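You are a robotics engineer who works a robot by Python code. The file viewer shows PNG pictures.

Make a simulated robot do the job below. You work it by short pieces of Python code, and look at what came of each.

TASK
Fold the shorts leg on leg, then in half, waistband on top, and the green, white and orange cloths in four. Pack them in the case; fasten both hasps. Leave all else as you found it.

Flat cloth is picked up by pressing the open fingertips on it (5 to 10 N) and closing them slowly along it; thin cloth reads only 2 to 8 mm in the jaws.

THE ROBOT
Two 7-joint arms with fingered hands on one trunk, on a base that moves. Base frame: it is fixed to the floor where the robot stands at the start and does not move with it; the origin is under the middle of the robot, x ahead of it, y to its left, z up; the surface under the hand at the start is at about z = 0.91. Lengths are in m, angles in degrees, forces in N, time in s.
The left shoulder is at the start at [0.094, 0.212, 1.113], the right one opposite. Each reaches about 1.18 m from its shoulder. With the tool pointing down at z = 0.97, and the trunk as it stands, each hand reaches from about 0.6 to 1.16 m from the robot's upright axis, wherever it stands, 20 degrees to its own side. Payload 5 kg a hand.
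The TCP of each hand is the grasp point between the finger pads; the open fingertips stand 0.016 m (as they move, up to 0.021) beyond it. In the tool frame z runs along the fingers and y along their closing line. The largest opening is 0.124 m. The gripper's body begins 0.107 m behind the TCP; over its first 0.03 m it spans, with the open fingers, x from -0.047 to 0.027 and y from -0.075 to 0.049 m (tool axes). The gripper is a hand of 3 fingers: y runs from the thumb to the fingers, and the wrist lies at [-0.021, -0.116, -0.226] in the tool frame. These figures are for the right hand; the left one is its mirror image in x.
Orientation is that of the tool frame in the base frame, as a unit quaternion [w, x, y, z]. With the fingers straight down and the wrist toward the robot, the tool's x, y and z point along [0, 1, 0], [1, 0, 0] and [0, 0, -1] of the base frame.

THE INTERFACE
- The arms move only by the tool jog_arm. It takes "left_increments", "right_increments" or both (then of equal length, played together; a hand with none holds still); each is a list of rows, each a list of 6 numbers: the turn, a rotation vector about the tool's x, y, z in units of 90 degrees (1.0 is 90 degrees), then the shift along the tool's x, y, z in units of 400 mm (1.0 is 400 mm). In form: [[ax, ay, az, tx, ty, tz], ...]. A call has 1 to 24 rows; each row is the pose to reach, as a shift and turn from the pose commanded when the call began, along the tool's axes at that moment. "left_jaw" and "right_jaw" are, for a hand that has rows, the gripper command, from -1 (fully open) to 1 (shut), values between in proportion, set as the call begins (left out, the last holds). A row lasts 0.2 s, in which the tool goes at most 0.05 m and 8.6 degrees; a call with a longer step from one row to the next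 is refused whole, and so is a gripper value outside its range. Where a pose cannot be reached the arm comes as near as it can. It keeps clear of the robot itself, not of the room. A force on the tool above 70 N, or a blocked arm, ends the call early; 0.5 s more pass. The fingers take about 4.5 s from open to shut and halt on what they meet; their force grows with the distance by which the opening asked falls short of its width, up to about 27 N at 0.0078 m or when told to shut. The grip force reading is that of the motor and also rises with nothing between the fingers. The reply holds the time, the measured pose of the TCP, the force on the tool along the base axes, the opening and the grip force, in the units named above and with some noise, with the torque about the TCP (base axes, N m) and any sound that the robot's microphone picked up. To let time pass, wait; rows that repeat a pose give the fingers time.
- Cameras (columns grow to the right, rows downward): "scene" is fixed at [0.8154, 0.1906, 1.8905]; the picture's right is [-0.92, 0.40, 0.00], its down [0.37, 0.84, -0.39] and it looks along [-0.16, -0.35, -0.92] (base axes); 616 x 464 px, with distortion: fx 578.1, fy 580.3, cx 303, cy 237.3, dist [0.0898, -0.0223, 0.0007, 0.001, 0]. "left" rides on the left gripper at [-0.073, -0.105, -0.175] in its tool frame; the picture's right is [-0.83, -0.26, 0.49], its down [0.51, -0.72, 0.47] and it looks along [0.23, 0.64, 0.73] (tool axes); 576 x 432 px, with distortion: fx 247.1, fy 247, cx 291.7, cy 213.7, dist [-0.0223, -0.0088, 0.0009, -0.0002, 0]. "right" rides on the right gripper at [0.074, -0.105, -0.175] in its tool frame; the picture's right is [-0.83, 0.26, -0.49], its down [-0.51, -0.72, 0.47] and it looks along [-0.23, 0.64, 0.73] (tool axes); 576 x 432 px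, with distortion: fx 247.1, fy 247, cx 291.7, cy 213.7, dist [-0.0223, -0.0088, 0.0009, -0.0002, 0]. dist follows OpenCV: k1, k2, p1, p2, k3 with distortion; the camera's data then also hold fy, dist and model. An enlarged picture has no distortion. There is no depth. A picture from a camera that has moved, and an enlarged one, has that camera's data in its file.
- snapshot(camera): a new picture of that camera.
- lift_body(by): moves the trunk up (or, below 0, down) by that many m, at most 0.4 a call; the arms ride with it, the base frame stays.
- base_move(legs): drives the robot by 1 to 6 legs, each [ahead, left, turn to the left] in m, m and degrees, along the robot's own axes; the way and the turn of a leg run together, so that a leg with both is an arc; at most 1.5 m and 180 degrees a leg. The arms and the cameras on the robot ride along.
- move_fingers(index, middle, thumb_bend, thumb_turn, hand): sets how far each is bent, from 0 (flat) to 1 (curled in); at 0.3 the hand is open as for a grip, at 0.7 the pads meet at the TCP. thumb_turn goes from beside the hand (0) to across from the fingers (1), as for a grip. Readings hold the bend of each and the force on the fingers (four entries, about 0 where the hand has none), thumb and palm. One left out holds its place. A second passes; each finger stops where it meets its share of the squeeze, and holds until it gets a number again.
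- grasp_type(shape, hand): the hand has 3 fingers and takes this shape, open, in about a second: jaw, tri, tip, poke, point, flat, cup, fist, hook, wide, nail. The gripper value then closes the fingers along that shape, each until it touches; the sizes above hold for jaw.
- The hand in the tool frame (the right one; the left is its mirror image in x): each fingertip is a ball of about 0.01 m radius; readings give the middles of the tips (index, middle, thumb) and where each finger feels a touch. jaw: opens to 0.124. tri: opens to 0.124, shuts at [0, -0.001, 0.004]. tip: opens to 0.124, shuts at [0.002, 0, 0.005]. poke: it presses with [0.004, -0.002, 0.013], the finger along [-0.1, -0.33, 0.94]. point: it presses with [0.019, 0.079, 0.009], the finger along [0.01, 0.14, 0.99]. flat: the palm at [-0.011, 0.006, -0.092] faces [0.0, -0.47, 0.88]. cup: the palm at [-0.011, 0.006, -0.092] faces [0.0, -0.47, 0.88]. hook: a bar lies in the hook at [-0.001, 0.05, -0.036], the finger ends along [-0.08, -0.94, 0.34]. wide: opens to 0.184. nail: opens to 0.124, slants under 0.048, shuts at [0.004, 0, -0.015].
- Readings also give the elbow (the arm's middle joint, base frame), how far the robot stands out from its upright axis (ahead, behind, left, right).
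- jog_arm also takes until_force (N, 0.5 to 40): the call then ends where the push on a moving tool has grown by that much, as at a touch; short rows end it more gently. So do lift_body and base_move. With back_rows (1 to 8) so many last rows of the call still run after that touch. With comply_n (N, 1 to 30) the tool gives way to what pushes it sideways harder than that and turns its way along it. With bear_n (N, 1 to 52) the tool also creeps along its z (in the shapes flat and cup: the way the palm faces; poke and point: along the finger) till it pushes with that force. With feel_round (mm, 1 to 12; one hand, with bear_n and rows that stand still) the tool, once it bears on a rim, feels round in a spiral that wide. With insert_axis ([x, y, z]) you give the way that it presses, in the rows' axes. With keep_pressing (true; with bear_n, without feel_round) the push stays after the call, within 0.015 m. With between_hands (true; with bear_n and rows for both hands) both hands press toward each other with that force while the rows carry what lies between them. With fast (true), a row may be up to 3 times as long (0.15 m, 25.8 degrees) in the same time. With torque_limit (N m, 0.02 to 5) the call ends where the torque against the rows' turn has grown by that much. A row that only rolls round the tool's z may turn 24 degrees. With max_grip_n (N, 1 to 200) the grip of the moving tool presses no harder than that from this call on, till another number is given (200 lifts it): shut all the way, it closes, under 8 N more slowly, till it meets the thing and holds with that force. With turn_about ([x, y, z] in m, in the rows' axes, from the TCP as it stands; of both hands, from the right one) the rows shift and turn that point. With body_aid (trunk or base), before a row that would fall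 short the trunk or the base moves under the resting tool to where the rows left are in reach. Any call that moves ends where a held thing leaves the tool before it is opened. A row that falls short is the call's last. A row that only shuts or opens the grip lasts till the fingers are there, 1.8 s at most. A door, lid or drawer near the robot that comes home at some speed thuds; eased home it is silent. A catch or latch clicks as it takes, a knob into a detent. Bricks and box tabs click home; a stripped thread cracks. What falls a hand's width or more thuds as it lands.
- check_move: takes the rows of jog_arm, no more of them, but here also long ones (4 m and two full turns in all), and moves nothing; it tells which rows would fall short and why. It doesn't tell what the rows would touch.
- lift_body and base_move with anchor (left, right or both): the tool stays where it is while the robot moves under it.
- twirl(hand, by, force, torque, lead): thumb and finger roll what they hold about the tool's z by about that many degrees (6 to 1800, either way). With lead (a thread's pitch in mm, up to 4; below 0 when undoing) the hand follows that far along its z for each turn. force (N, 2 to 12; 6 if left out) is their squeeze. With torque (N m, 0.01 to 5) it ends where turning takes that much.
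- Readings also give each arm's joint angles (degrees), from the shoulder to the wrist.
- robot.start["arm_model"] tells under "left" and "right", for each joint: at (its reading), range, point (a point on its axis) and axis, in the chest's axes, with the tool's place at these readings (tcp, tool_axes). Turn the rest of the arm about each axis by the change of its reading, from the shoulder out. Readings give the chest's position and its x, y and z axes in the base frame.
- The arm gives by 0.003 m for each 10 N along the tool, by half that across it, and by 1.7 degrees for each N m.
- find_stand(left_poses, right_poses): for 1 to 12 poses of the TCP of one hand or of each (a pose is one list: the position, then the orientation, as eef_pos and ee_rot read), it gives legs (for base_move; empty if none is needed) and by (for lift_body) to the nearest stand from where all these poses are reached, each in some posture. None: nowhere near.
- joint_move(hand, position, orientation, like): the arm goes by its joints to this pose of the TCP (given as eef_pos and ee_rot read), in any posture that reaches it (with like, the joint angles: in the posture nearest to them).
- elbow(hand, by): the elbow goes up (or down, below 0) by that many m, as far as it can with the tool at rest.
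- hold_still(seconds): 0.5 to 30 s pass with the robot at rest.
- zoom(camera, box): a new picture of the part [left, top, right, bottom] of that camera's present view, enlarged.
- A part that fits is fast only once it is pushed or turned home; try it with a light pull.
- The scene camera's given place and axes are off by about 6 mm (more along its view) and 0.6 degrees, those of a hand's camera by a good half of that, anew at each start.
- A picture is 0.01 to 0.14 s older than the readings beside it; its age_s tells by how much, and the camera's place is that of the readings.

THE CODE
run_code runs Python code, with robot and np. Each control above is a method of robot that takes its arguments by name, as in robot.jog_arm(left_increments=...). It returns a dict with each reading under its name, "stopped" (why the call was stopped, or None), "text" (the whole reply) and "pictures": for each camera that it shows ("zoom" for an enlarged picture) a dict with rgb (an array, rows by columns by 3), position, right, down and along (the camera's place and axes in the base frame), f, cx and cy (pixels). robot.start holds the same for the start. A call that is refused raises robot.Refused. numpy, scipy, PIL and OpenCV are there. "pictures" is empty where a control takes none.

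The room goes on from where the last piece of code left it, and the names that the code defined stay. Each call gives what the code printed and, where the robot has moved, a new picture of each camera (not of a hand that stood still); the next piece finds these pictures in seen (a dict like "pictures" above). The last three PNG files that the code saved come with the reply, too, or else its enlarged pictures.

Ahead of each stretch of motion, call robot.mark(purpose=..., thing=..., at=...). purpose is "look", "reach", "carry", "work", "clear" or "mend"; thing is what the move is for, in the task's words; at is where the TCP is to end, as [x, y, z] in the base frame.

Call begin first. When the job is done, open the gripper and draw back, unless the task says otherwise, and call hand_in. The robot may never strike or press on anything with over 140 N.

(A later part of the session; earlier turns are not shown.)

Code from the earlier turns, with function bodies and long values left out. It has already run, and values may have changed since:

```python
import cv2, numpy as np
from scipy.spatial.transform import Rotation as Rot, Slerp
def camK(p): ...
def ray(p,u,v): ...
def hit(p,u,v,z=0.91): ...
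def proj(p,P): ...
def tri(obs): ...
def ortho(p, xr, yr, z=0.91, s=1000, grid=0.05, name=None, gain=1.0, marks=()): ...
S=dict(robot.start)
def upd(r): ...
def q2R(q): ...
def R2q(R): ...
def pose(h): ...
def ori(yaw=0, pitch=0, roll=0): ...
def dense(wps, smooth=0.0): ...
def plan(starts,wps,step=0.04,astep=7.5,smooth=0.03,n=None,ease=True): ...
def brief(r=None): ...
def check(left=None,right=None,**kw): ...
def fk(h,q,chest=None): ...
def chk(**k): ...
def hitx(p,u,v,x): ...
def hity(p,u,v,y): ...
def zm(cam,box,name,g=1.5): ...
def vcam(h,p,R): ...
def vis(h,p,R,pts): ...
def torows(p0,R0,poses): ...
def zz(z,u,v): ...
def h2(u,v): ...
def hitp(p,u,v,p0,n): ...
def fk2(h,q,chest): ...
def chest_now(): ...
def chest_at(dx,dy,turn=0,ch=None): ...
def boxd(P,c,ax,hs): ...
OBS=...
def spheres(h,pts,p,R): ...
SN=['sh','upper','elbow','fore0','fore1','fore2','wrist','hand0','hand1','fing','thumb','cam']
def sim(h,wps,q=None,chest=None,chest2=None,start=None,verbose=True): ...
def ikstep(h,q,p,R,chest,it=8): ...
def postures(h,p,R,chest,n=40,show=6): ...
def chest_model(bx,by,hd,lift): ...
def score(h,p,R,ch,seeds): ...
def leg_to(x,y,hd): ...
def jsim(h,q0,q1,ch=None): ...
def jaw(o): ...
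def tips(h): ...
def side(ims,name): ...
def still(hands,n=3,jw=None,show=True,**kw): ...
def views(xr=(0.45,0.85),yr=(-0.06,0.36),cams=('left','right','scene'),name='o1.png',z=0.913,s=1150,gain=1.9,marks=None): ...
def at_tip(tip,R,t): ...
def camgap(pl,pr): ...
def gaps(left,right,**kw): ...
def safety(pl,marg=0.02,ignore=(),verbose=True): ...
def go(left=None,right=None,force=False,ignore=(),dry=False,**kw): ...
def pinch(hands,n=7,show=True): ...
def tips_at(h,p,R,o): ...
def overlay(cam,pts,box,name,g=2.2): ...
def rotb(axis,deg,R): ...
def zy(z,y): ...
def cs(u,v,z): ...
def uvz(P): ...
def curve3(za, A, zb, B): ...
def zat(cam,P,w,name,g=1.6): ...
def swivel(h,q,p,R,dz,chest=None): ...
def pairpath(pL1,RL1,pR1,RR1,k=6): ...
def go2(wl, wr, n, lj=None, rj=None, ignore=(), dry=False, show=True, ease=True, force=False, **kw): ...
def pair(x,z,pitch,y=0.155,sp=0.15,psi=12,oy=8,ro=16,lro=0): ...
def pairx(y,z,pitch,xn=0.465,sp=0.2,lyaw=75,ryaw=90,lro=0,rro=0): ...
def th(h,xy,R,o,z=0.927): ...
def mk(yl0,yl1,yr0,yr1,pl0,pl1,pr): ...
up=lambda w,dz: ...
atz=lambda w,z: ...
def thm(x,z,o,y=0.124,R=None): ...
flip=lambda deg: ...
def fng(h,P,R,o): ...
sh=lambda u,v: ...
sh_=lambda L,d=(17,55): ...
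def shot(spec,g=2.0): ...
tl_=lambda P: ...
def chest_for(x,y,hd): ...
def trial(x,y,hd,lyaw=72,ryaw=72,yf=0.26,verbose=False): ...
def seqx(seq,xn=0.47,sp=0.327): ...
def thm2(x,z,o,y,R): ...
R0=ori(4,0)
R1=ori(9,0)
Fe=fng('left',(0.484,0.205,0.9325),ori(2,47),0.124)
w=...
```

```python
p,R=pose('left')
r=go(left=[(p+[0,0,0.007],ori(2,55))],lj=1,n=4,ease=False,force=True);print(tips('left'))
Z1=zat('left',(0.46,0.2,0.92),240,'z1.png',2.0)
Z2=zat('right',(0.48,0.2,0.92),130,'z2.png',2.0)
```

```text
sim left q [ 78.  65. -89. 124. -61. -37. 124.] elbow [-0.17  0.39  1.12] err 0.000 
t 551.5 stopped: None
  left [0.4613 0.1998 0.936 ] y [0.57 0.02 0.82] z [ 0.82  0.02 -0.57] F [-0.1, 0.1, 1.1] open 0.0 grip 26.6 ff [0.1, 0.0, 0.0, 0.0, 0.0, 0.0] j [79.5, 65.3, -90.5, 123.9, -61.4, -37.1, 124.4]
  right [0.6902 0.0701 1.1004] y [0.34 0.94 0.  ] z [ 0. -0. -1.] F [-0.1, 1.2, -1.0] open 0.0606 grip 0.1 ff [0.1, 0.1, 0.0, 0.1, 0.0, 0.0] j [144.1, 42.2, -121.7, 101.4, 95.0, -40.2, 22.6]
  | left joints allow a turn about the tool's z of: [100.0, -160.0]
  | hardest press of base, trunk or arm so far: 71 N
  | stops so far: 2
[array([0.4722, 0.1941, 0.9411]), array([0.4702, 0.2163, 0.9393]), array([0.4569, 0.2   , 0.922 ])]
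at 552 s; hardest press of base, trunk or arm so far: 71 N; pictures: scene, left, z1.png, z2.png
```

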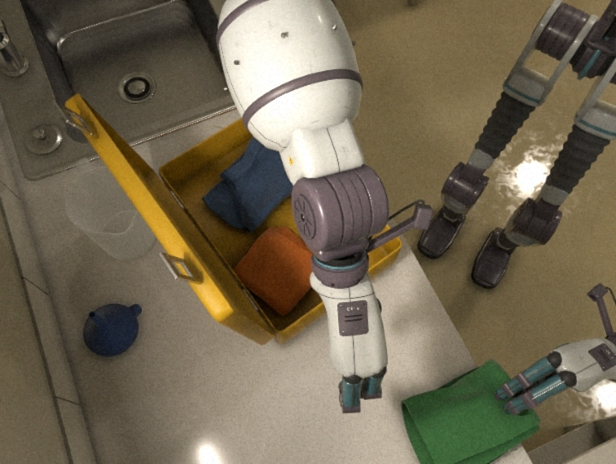

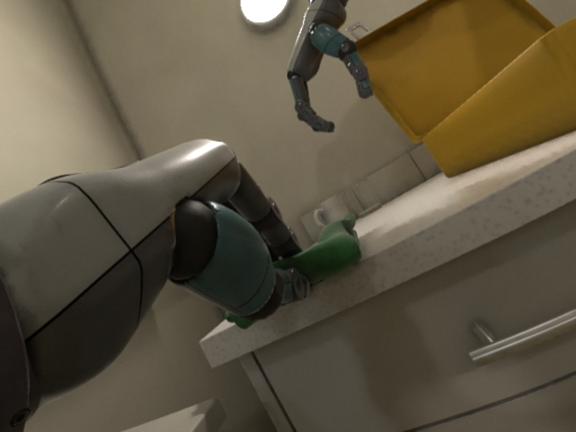

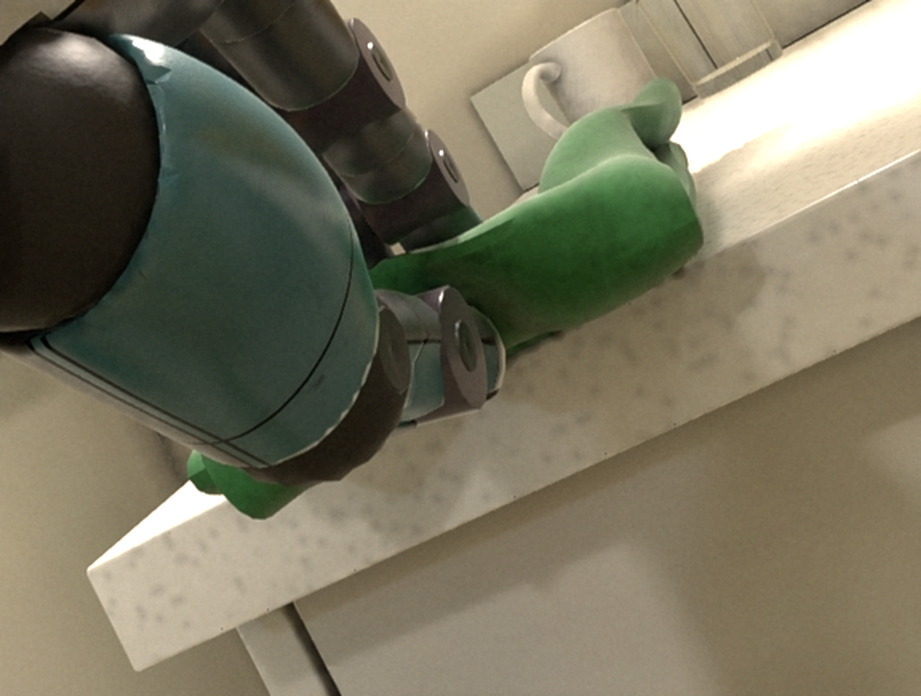

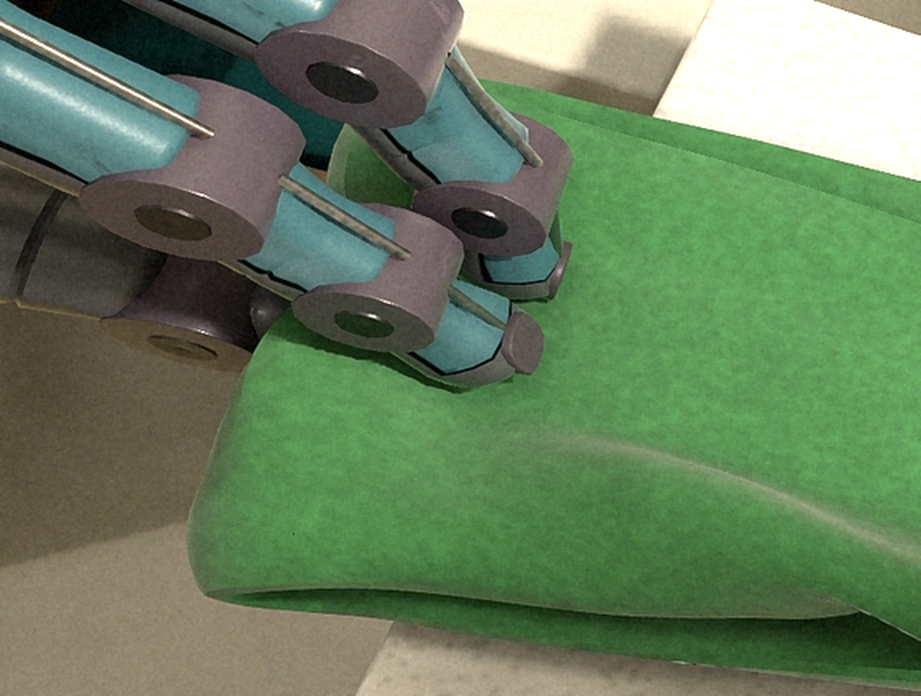

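```python
wl=[((0.475,0.19,0.99),ori(0,50)),((0.53,0.14,1.10),ori(-14,32)),(cs(0.09,-0.02,1.17),ori(-45,26))]
wr=[((0.62,-0.10,1.15),ori(70,3)),((0.56,-0.33,1.15),ori(70,5)),((0.53,-0.50,1.12),ori(70,5))]
print(go(left=wl,right=wr,dry=True))
_=sim('left',wl+[(cs(0.078,0.2,1.14),ori(-78,30)),(cs(0.078,0.2,1.08),ori(-78,30)),(cs(0.078,0.08,0.96),ori(-78,18))])
```

```text
sim left q [ 154.   25. -131.  110.   34.   14.   78.] elbow [0.11 0.29 1.52] err 0.000 {('shelf', 'elbow'): 0.027}
 sim right q [142. 127. -92. 135. 111. -77. -25.] elbow [ 0.19 -0.88  1.14] err 0.000 
False
    left [0.475 0.19  0.99 ] q [ 89.  66. -91. 128. -40. -32. 110.] elbow [-0.16  0.4   1.16] err 0.000
    left [0.53 0.14 1.1 ] q [ 136.   55. -119.  124.   22.  -18.   77.] elbow [-0.06  0.41  1.35] err 0.000
    left [ 0.598 -0.036  1.17 ] q [ 154.   25. -131.  110.   34.   14.   78.] elbow [0.11 0.29 1.52] err 0.000
    left [ 0.632 -0.253  1.14 ] q [ 141.    5. -120.   91.   23.   35.   78.] elbow [0.27 0.19 1.45] err 0.000
    left [ 0.632 -0.253  1.08 ] q [ 135.    5. -120.   91.   20.   33.   76.] elbow [0.29 0.2  1.4 ] err 0.000
    left [ 0.607 -0.136  0.96 ] q [ 132.    9. -129.   91.    7.   34.   78.] elbow [0.27 0.23 1.38] err 0.000
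   clear {'shelf': (0.027, 'elbow'), 'counter': (0.078, 'thumb'), 'case': (-0.0, 'thumb')}
at 552 s; hardest press of base, trunk or arm so far: 71 N; pictures: none, as the robot has not moved
```

```python
wr=[((0.63,-0.10,1.15),ori(70,3)),((0.60,-0.33,1.16),ori(70,5)),((0.59,-0.52,1.14),ori(70,5))]
robot.mark(purpose='carry',thing='green cloth',at=list(np.round(cs(0.078,0.08,0.96),3)))
r=go(left=wl+[(cs(0.08,0.09,1.17),ori(-70,28))],right=wr,force=True,step=0.035)
Z1=zat('right',pose('left')[0]-[0,0,0.1],260,'z1.png',2.0)
Z3=zat('scene',cs(0.13,0.18,0.93),300,'z3.png',1.6)
Z2=zm('left',[150,120,560,430],'z2.png',2.0)
```

```text
sim left q [ 148.   15. -125.   98.   25.   34.   79.] elbow [0.2  0.24 1.5 ] err 0.000 {('shelf', 'elbow'): 0.028}
 sim right q [141. 121. -91. 125. 112. -78. -29.] elbow [ 0.23 -0.88  1.17] err 0.000 
t 555.8 stopped: None
  left [ 0.6134 -0.145   1.1686] y [ 0.31 -0.83  0.47] z [ 0.16 -0.44 -0.88] F [0.2, 0.3, -0.2] open 0.0 grip 26.3 ff [0.1, 0.1, 0.0, 0.0, 0.1, 0.0] j [147.2, 14.6, -125.2, 97.8, 24.5, 33.9, 79.2]
  right [ 0.5908 -0.5203  1.1401] y [0.34 0.94 0.09] z [ 0.03  0.08 -1.  ] F [-0.5, 1.1, -1.2] open 0.0606 grip 0.1 ff [0.0, 0.0, 0.0, 0.0, 0.1, 0.0] j [146.1, 121.2, -93.8, 125.3, 110.8, -80.8, -27.6]
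  | left joints allow a turn about the tool's z of: [360.0, -220.0]
  | right joints allow a turn about the tool's z of: [80.0, -90.0]
  | hardest press of base, trunk or arm so far: 71 N
  | stops so far: 2
at 557 s; hardest press of base, trunk or arm so far: 71 N; pictures: scene, right, left, z1.png, z3.png, z2.png
```

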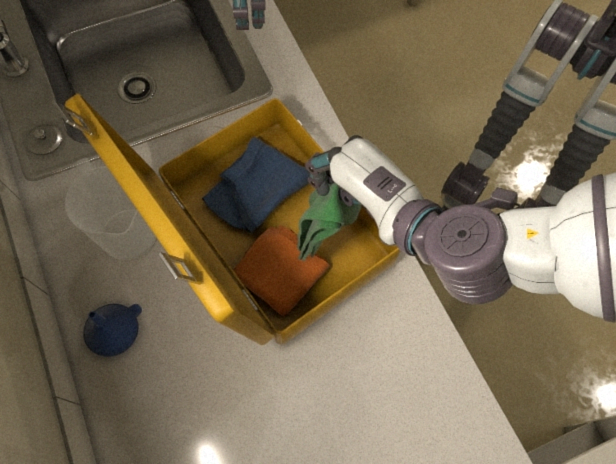

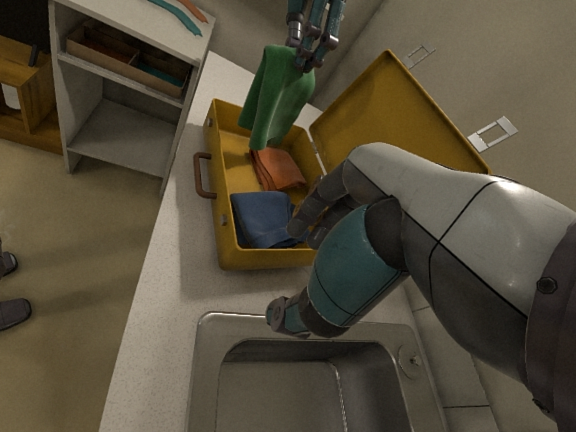

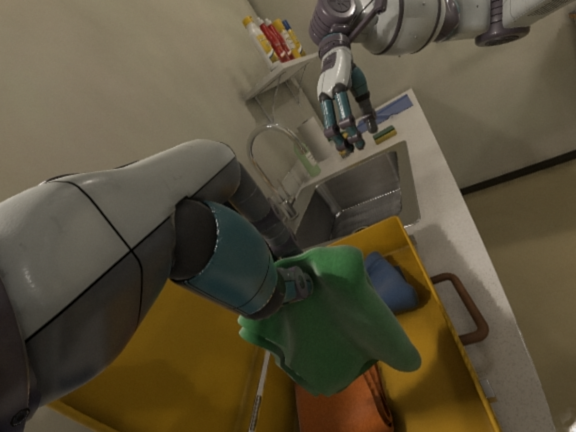

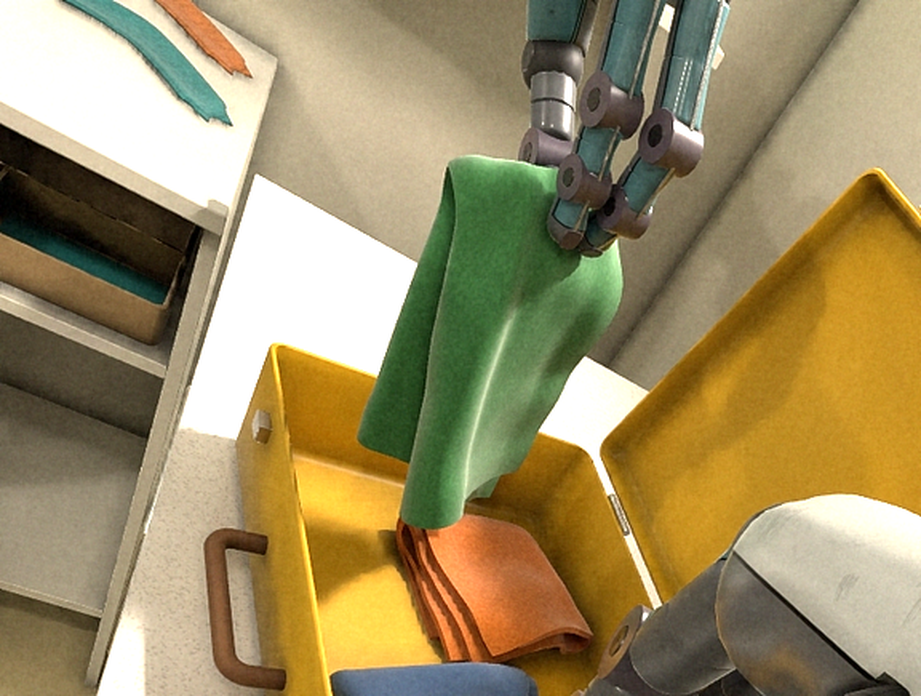

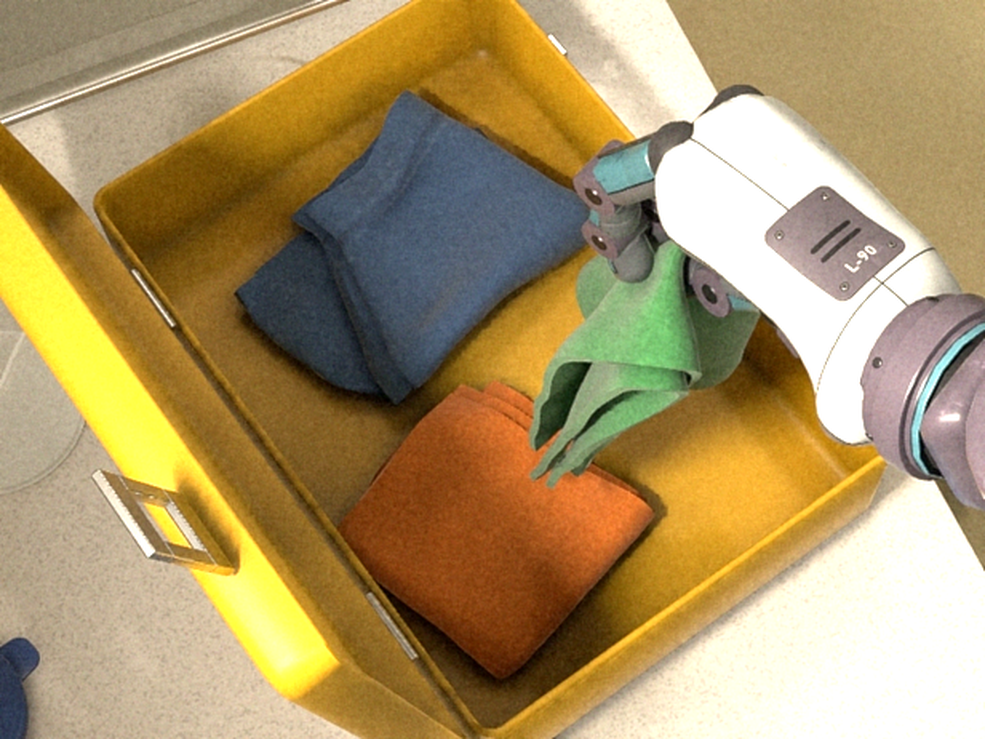

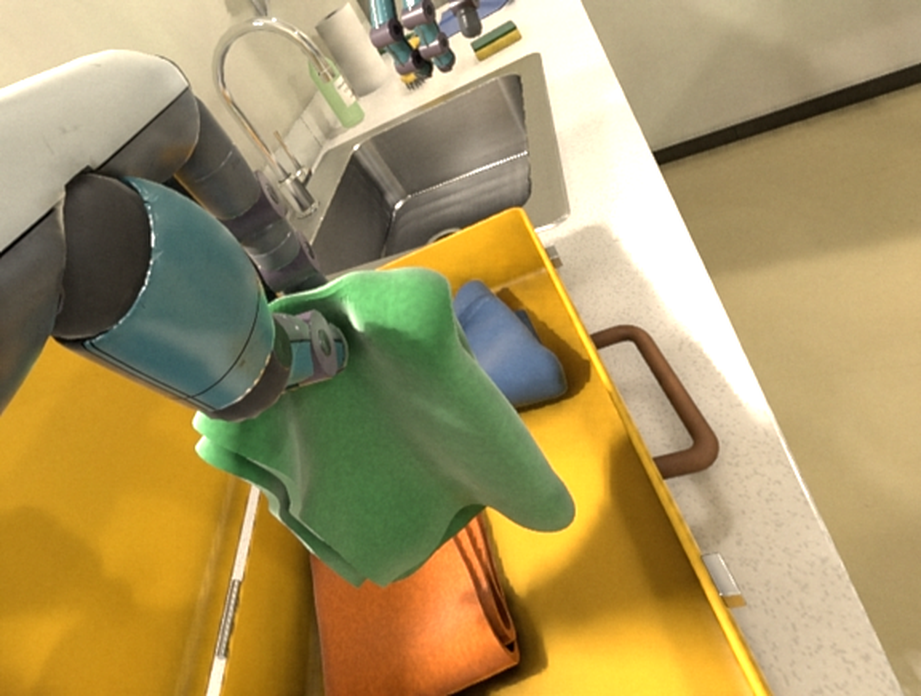

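```python
def U(P):return np.round(uvz(P),3)
print('TCP',U(pose('left')[0]))
for n_,o in dict(bottube=[zz(Z1,365,440),zz(Z2,570,510)],toptube=[zz(Z1,430,522),zz(Z3,585,295)],open1=[zz(Z2,365,582),zz(Z3,535,478)],open2=[zz(Z2,385,583),zz(Z3,555,485)],open3=[zz(Z1,490,495),zz(Z3,537,448)],kink=[zz(Z1,455,160),zz(Z2,435,275)],rollopen=[zz(Z2,200,420),zz(Z3,700,375)]).items():
    P,e=tri(o);print(n_,U(P),np.round(e,3))
for n_,(u,v,z) in dict(o1=(652,512,0.93),o2=(500,382,0.925),o3=(338,528,0.935),o4=(503,678,0.93),s1=(398,403,0.935),s2=(590,225,0.935),s3=(405,92,0.94),s4=(297,217,0.945),s5=(237,293,0.925),s6=(500,295,0.935)).items():print(n_,U(hit(*zz(Z3,u,v),z)))
```

```text
TCP [0.082 0.09  1.169]
bottube [0.039 0.091 0.999] [0.006 0.006]
toptube [0.079 0.156 1.002] [0.005 0.005]
open1 [0.161 0.09  0.983] [0.007 0.007]
open2 [0.152 0.088 0.975] [0.003 0.003]
open3 [0.143 0.103 0.99 ] [0.008 0.008]
kink [0.025 0.089 1.16 ] [0.001 0.001]
rollopen [0.115 0.038 1.174] [0.005 0.005]
o1 [0.108 0.062 0.93 ]
o2 [0.129 0.174 0.925]
o3 [0.25  0.15  0.935]
o4 [0.225 0.034 0.93 ]
s1 [0.184 0.192 0.935]
s2 [0.035 0.22  0.935]
s3 [0.072 0.351 0.94 ]
s4 [0.168 0.316 0.945]
s5 [0.218 0.305 0.925]
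s6 [0.101 0.213 0.935]
at 557 s; hardest press of base, trunk or arm so far: 71 N; pictures: none, as the robot has not moved
```

```python
w1=[(cs(0.077,0.17,1.165),ori(-76,30)),(cs(0.076,0.235,1.145),ori(-78,32))]
w2=[(cs(0.076,0.205,1.095),ori(-78,32)),(cs(0.076,0.165,1.04),ori(-78,30))]
r=go(left=w1+w2,step=0.025,smooth=0.015,ignore=('case',))
Z1=zat('right',cs(0.08,0.2,0.97),200,'z1.png',2.0)
Z3=zat('scene',cs(0.13,0.18,0.93),240,'z3.png',1.6)
Z2=zm('left',[150,120,560,430],'z2.png',2.0)
```

```text
sim left q [ 130.    8. -119.   92.   14.   33.   76.] elbow [0.28 0.23 1.37] err 0.000 
t 561.4 stopped: None
  left [ 0.6225 -0.2196  1.04  ] y [ 0.18 -0.85  0.5 ] z [ 0.1  -0.49 -0.87] F [0.2, -0.3, -0.3] open 0.0 grip 27.1 ff [0.0, 0.0, 0.0, 0.1, 0.1, 0.0] j [131.7, 7.7, -121.5, 91.9, 18.7, 33.5, 72.4]
  right [ 0.5904 -0.5201  1.14  ] y [0.34 0.94 0.08] z [ 0.03  0.08 -1.  ] F [-0.4, 0.9, -1.0] open 0.0606 grip 0.0 ff [0.0, 0.0, 0.0, 0.0, 0.0, 0.0] j [146.1, 121.1, -93.6, 125.4, 110.8, -81.0, -27.4]
  | left joints allow a turn about the tool's z of: [360.0, -230.0]
  | hardest press of base, trunk or arm so far: 71 N
  | stops so far: 2
at 562 s; hardest press of base, trunk or arm so far: 71 N; pictures: scene, left, z1.png, z3.png, z2.png
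```

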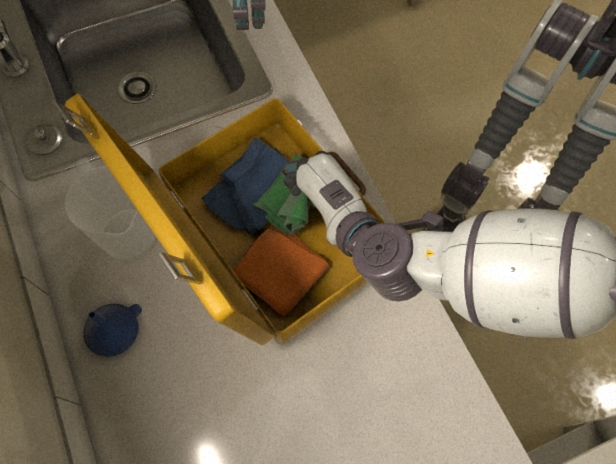

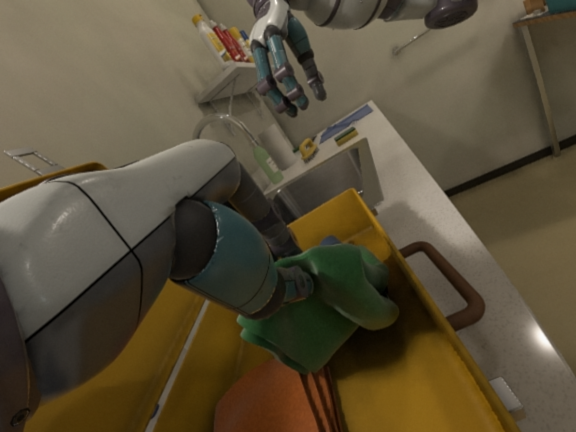

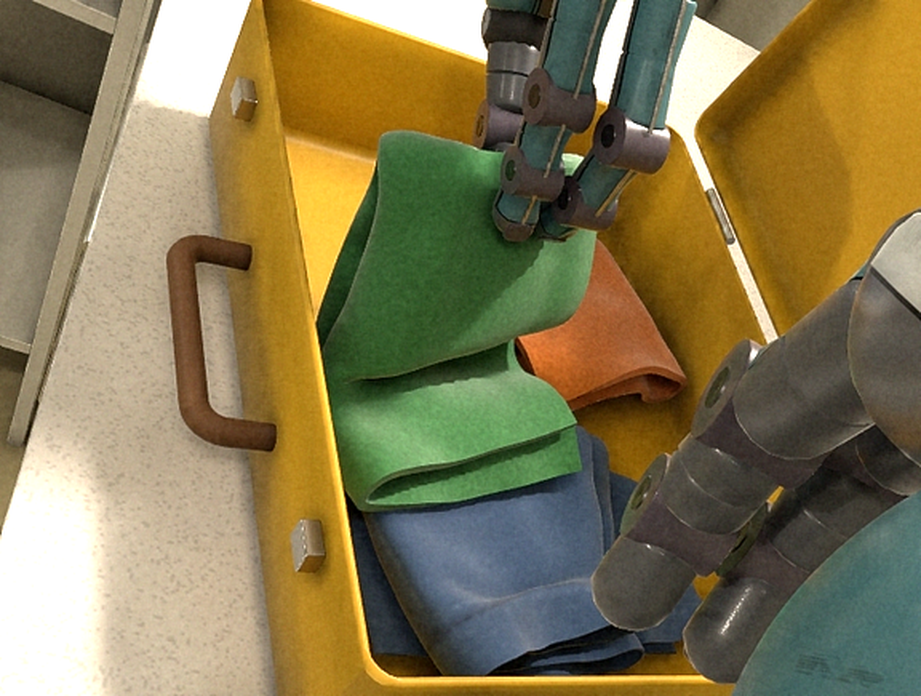

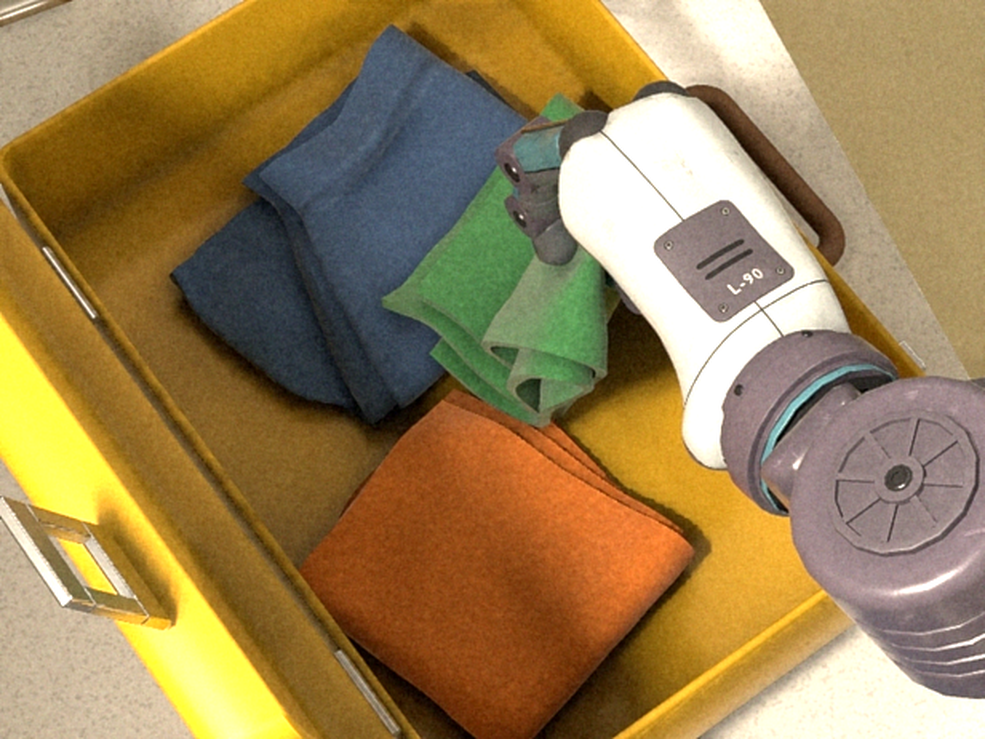

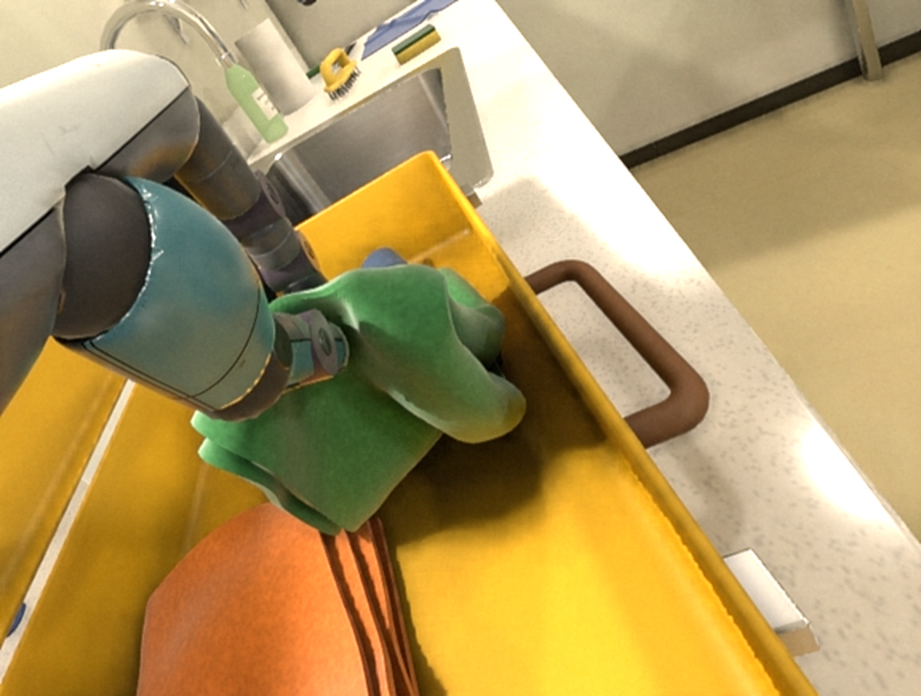

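```python
w2=[(cs(0.076,0.125,1.015),ori(-78,26)),(cs(0.076,0.09,0.985),ori(-78,18)),(cs(0.076,0.078,0.966),ori(-78,14))]
r=go(left=w2,step=0.02,smooth=0.015,ignore=('case',))
Z1=zat('right',cs(0.08,0.16,0.95),200,'z1.png',2.0)
Z3=zat('scene',cs(0.13,0.16,0.93),240,'z3.png',1.6)
Z2=zm('left',[150,120,560,430],'z2.png',2.0)
```

```text
sim left q [ 136.    7. -130.   92.    6.   33.   82.] elbow [0.27 0.22 1.41] err 0.000 
t 563.8 stopped: None
  left [ 0.6053 -0.1343  0.9663] y [ 0.2  -0.95  0.24] z [ 0.05 -0.23 -0.97] F [-0.1, 0.1, -0.2] open 0.0 grip 27.2 ff [0.0, 0.0, 0.0, 0.1, 0.1, 0.1] j [132.8, 9.2, -126.4, 91.9, -3.9, 33.3, 88.5]
  right [ 0.5905 -0.52    1.1406] y [0.34 0.94 0.08] z [ 0.03  0.08 -1.  ] F [-0.3, 0.8, -0.6] open 0.0606 grip 0.1 ff [0.0, 0.0, 0.1, 0.0, 0.0, 0.0] j [146.1, 121.1, -93.5, 125.3, 110.8, -81.0, -27.4]
  | left joints allow a turn about the tool's z of: [360.0, -230.0]
  | hardest press of base, trunk or arm so far: 71 N
  | stops so far: 2
at 564 s; hardest press of base, trunk or arm so far: 71 N; pictures: scene, left, z1.png, z3.png, z2.png
```

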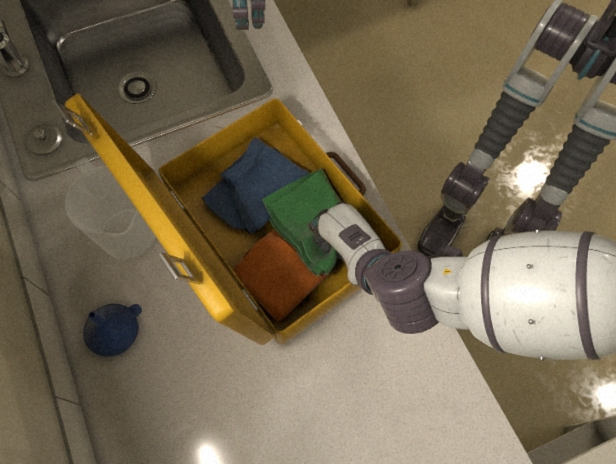

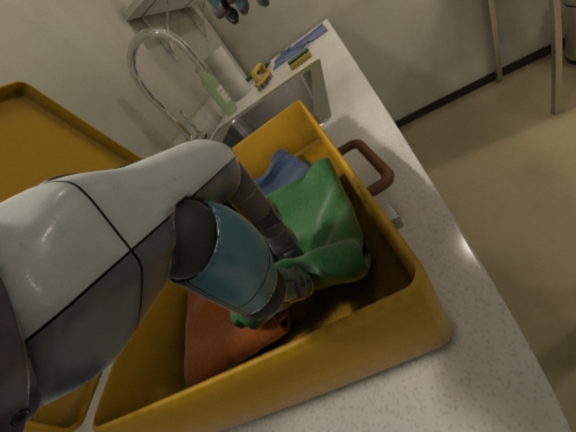

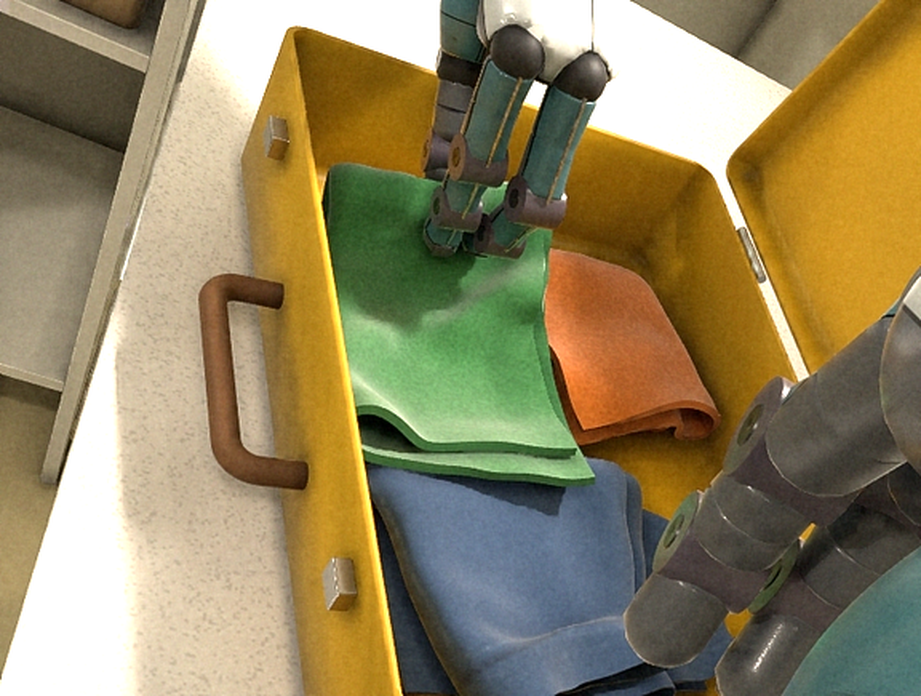

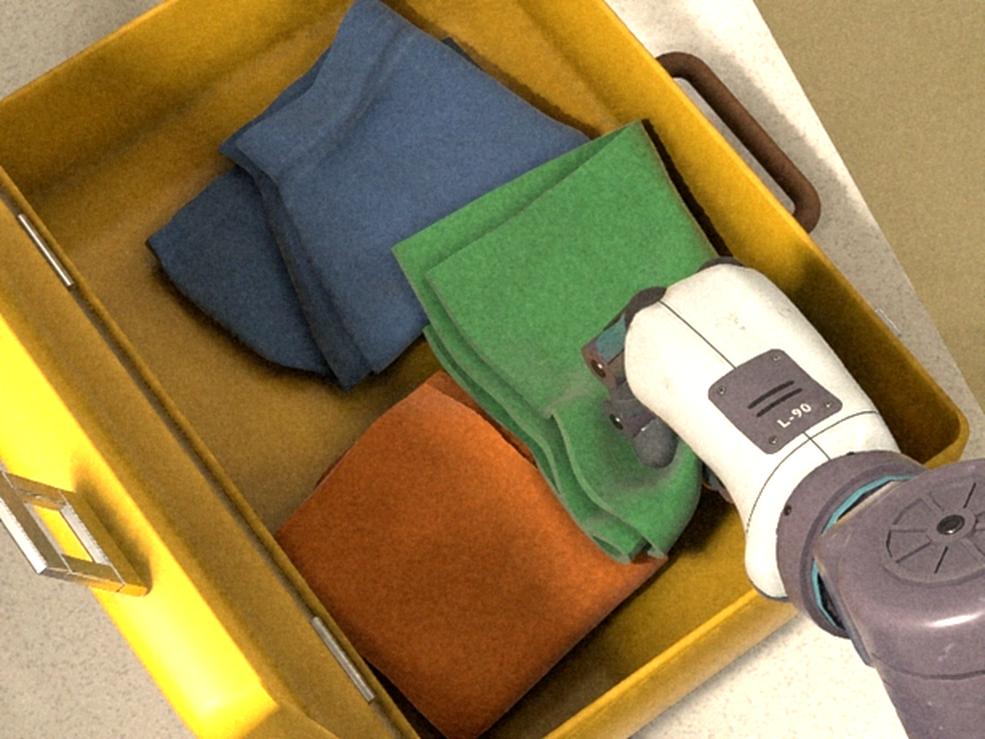

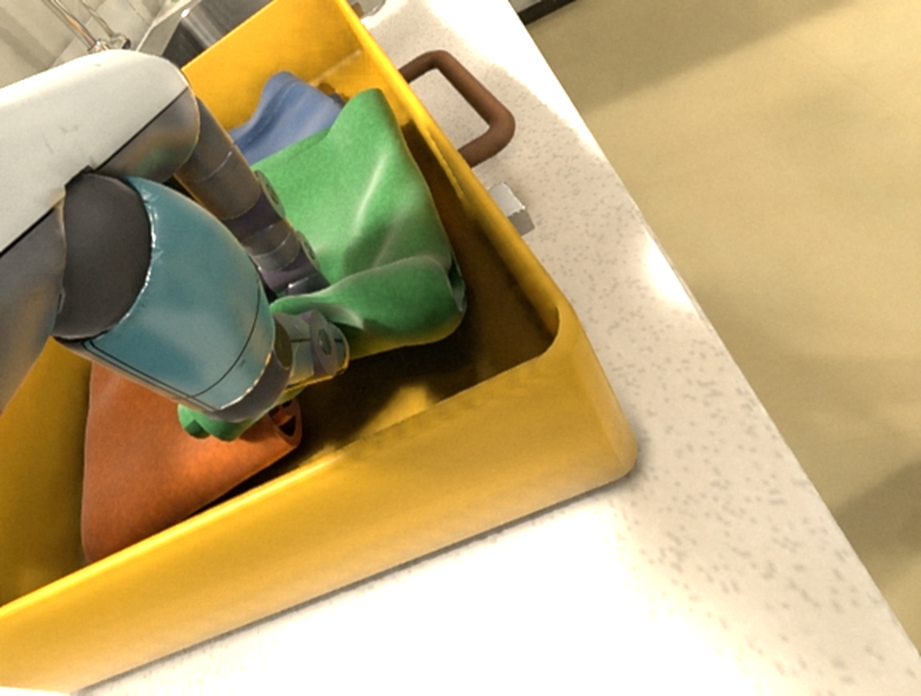

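```python
r=go(left=[(cs(0.076,0.065,0.961),ori(-78,10))],n=3,ignore=('case',),show=False)
robot.mark(purpose='clear',thing='green cloth',at=list(np.round(cs(0.076,0.05,1.10),3)))
r=still(['left'],n=1,jw=jaw(0.034),show=False)
r=go(left=[(cs(0.076,0.060,0.985),ori(-78,12)),(cs(0.076,0.05,1.03),ori(-76,12)),(cs(0.07,0.0,1.12),ori(-60,10))],step=0.025,ignore=('case',))
Z1=zat('right',cs(0.08,0.16,0.95),200,'z1.png',2.0)
Z3=zat('scene',cs(0.13,0.16,0.93),240,'z3.png',1.6)
Z2=zat('left',cs(0.08,0.13,0.93),260,'z2.png',2.0)
```

```text
sim left q [ 134.    8. -128.   92.   -8.   33.   92.] elbow [0.27 0.23 1.4 ] err 0.000 
 sim left q [ 150.   19. -127.  103.  -12.   28.  115.] elbow [0.16 0.27 1.51] err 0.000 
t 568.1 stopped: None
  left [ 0.5815 -0.0593  1.1205] y [ 0.5  -0.85  0.18] z [ 0.09 -0.15 -0.98] F [-0.2, 0.1, -0.3] open 0.036 grip 0.1 ff [0.0, 0.0, 0.0, 0.1, 0.1, 0.0] j [152.2, 18.1, -129.5, 103.3, -5.4, 27.4, 110.1]
  right [ 0.5899 -0.5196  1.1405] y [0.34 0.94 0.08] z [ 0.03  0.08 -1.  ] F [-0.3, 0.5, -0.8] open 0.0606 grip 0.1 ff [0.0, 0.1, 0.1, 0.0, 0.0, 0.1] j [146.2, 121.0, -93.3, 125.3, 110.9, -81.1, -27.3]
  | left joints allow a turn about the tool's z of: [340.0, -50.0]
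  | hardest press of base, trunk or arm so far: 71 N
  | stops so far: 2
at 568 s; hardest press of base, trunk or arm so far: 71 N; pictures: scene, left, z1.png, z3.png, z2.png
```

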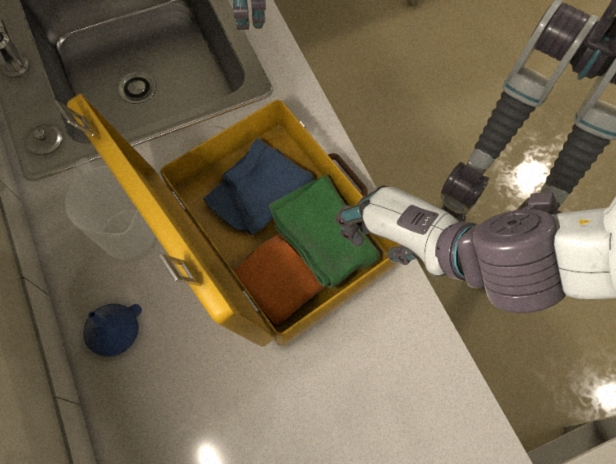

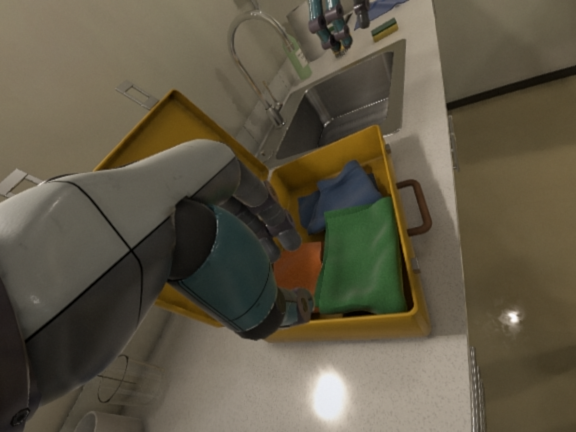

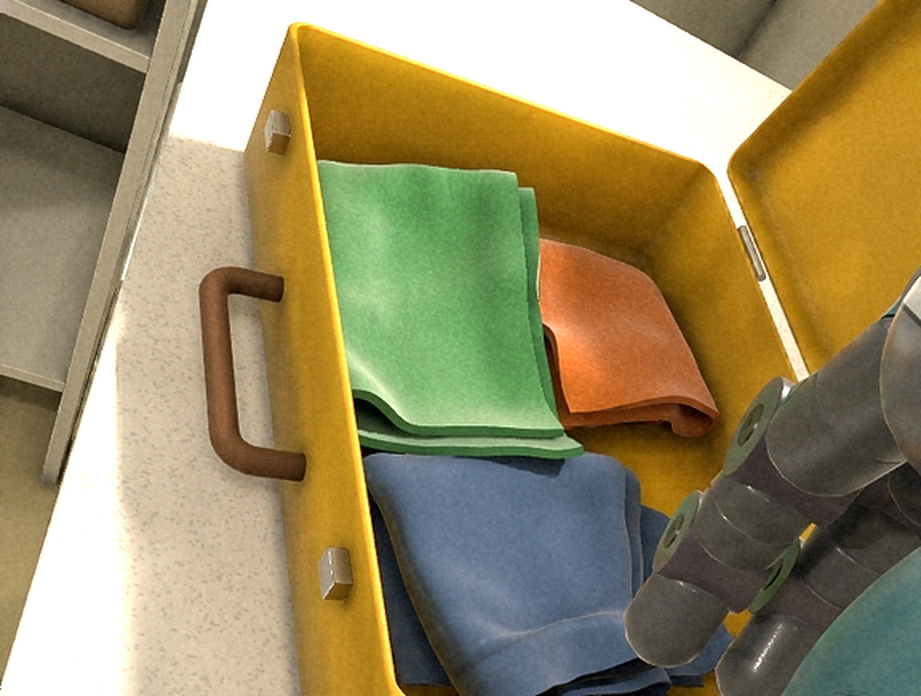

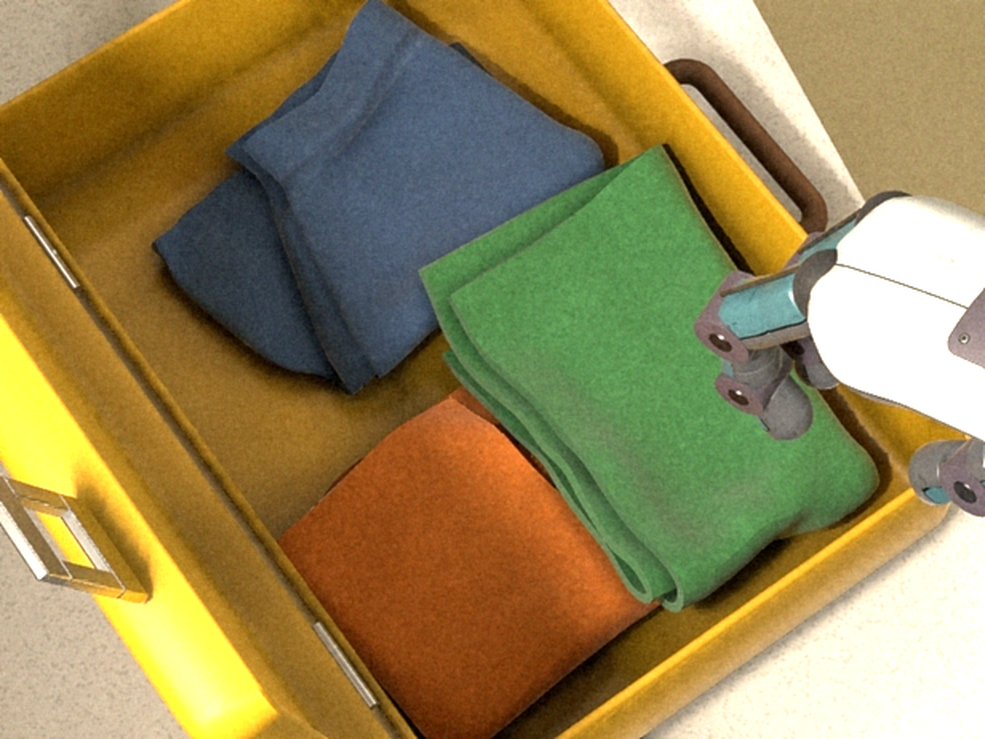

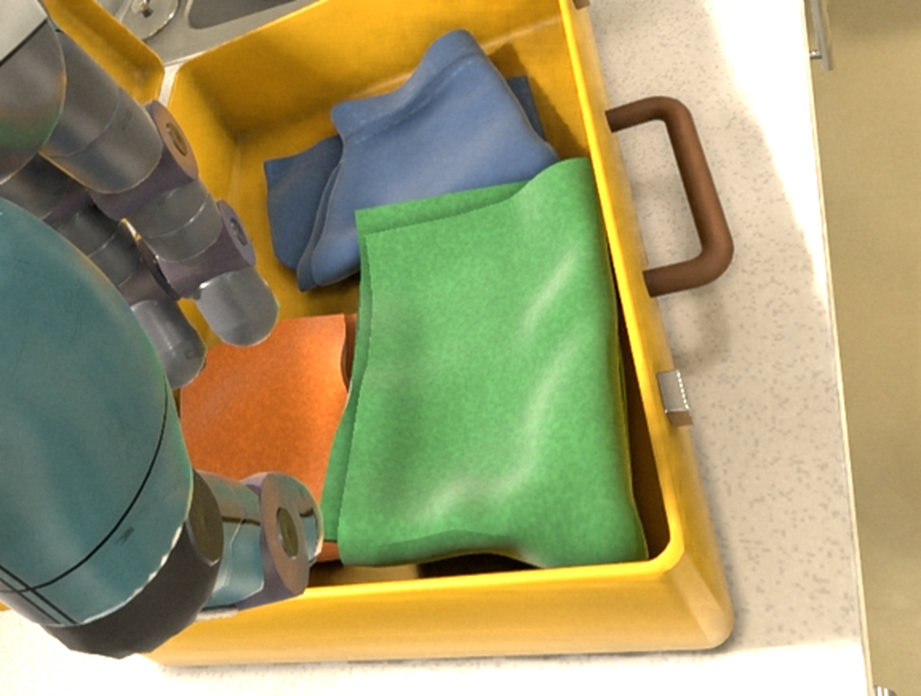

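```python
w=[((0.58,0.08,1.22),ori(-20,10)),((0.62,0.28,1.32),ori(30,18)),((0.66,0.42,1.34),ori(48,22))]
print(go(left=w,dry=True));_=sim('left',w)
```

```text
sim left q [ 170.    2. -147.  104.   17.    7.  172.] elbow [0.17 0.1  1.63] err 0.763 
False
    left [0.58 0.08 1.22] q [ 170.   24. -141.  109.  -34.   15.  167.] elbow [0.05 0.24 1.61] err 0.000
    left [0.62 0.28 1.32] q [ 170.    6. -147.  108.    7.    5.  172.] elbow [0.15 0.13 1.63] err 0.533
    left [0.66 0.42 1.34] q [ 170.    2. -147.  104.   17.    7.  172.] elbow [0.17 0.1  1.63] err 0.762
   clear {}
at 568 s; hardest press of base, trunk or arm so far: 71 N; pictures: none, as the robot has not moved
```

```python
def jsim(h,q1,n=30,chest=None):
    ch=chest or chest_now();q0=np.array(S[h+'_joint angles'],float);best={k:(9,'') for k in OBS};P=[]
    for s in np.linspace(0,1,n):
        p,R,pts,_=fk2(h,q0+(np.array(q1)-q0)*s,ch);C,rr=spheres(h,pts,p,R);P.append(p)
        for k,o in OBS.items():
            d=boxd(C,*o)-rr;j=d.argmin()
            if d[j]<best[k][0]:best[k]=(round(float(d[j]),3),SN[j])
    print({k:v for k,v in best.items() if v[0]<0.15});print(np.round(P[::5],2))
T=(np.array([0.66,0.42,1.34]),ori(48,22))
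q,e,pts=ikstep('left',[150,30,-120,90,60,-60,80],*T,chest_now(),it=60);print(q.round(0),e,pts[3].round(2))
jsim('left',q);qT=q
```

```text
[ 152.   32. -117.   82.   66.  -61.   72.] 3.117828937016614e-16 [0.07 0.32 1.5 ]
{'lid': (0.109, 'fing')}
[[ 0.58 -0.06  1.12]
 [ 0.67 -0.02  1.19]
 [ 0.74  0.06  1.26]
 [ 0.77  0.16  1.32]
 [ 0.76  0.27  1.35]
 [ 0.71  0.37  1.35]]
at 568 s; hardest press of base, trunk or arm so far: 71 N; pictures: none, as the robot has not moved
```

```python
def quat(R):
    x,y,z,w=Rot.from_matrix(R).as_quat();return [float(w),float(x),float(y),float(z)]
robot.mark(purpose='reach',thing='white cloth',at=[0.66,0.42,1.34])
r=upd(robot.joint_move(hand='left',position=[float(v) for v in T[0]],orientation=quat(T[1]),like=[float(v) for v in qT]));brief(r)
W0=np.array([0.79,0.73,1.20])
ZA=zat('left',W0,130,'z1.png',1.5)
Z2=zm('left',[0,0,576,432],'z2.png',1.5)
```

```text
t 571.3 stopped: None
  left [0.6597 0.4197 1.3396] y [0.62 0.69 0.38] z [ 0.25  0.28 -0.93] F [-0.5, -0.1, 0.2] open 0.036 grip 0.2 ff [0.0, 0.1, 0.0, 0.1, 0.1, 0.0] j [148.2, 33.8, -112.2, 82.7, 62.9, -63.6, 70.9]
  right [ 0.5903 -0.5198  1.1402] y [0.34 0.94 0.08] z [ 0.03  0.08 -1.  ] F [-0.5, 0.6, -1.0] open 0.0606 grip 0.1 ff [0.1, 0.0, 0.0, 0.1, 0.1, 0.1] j [146.0, 121.1, -93.8, 125.4, 110.7, -80.9, -27.5]
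  | hardest press of base, trunk or arm so far: 71 N
  | stops so far: 2
at 571 s; hardest press of base, trunk or arm so far: 71 N; pictures: scene, left, z1.png, z2.png
```

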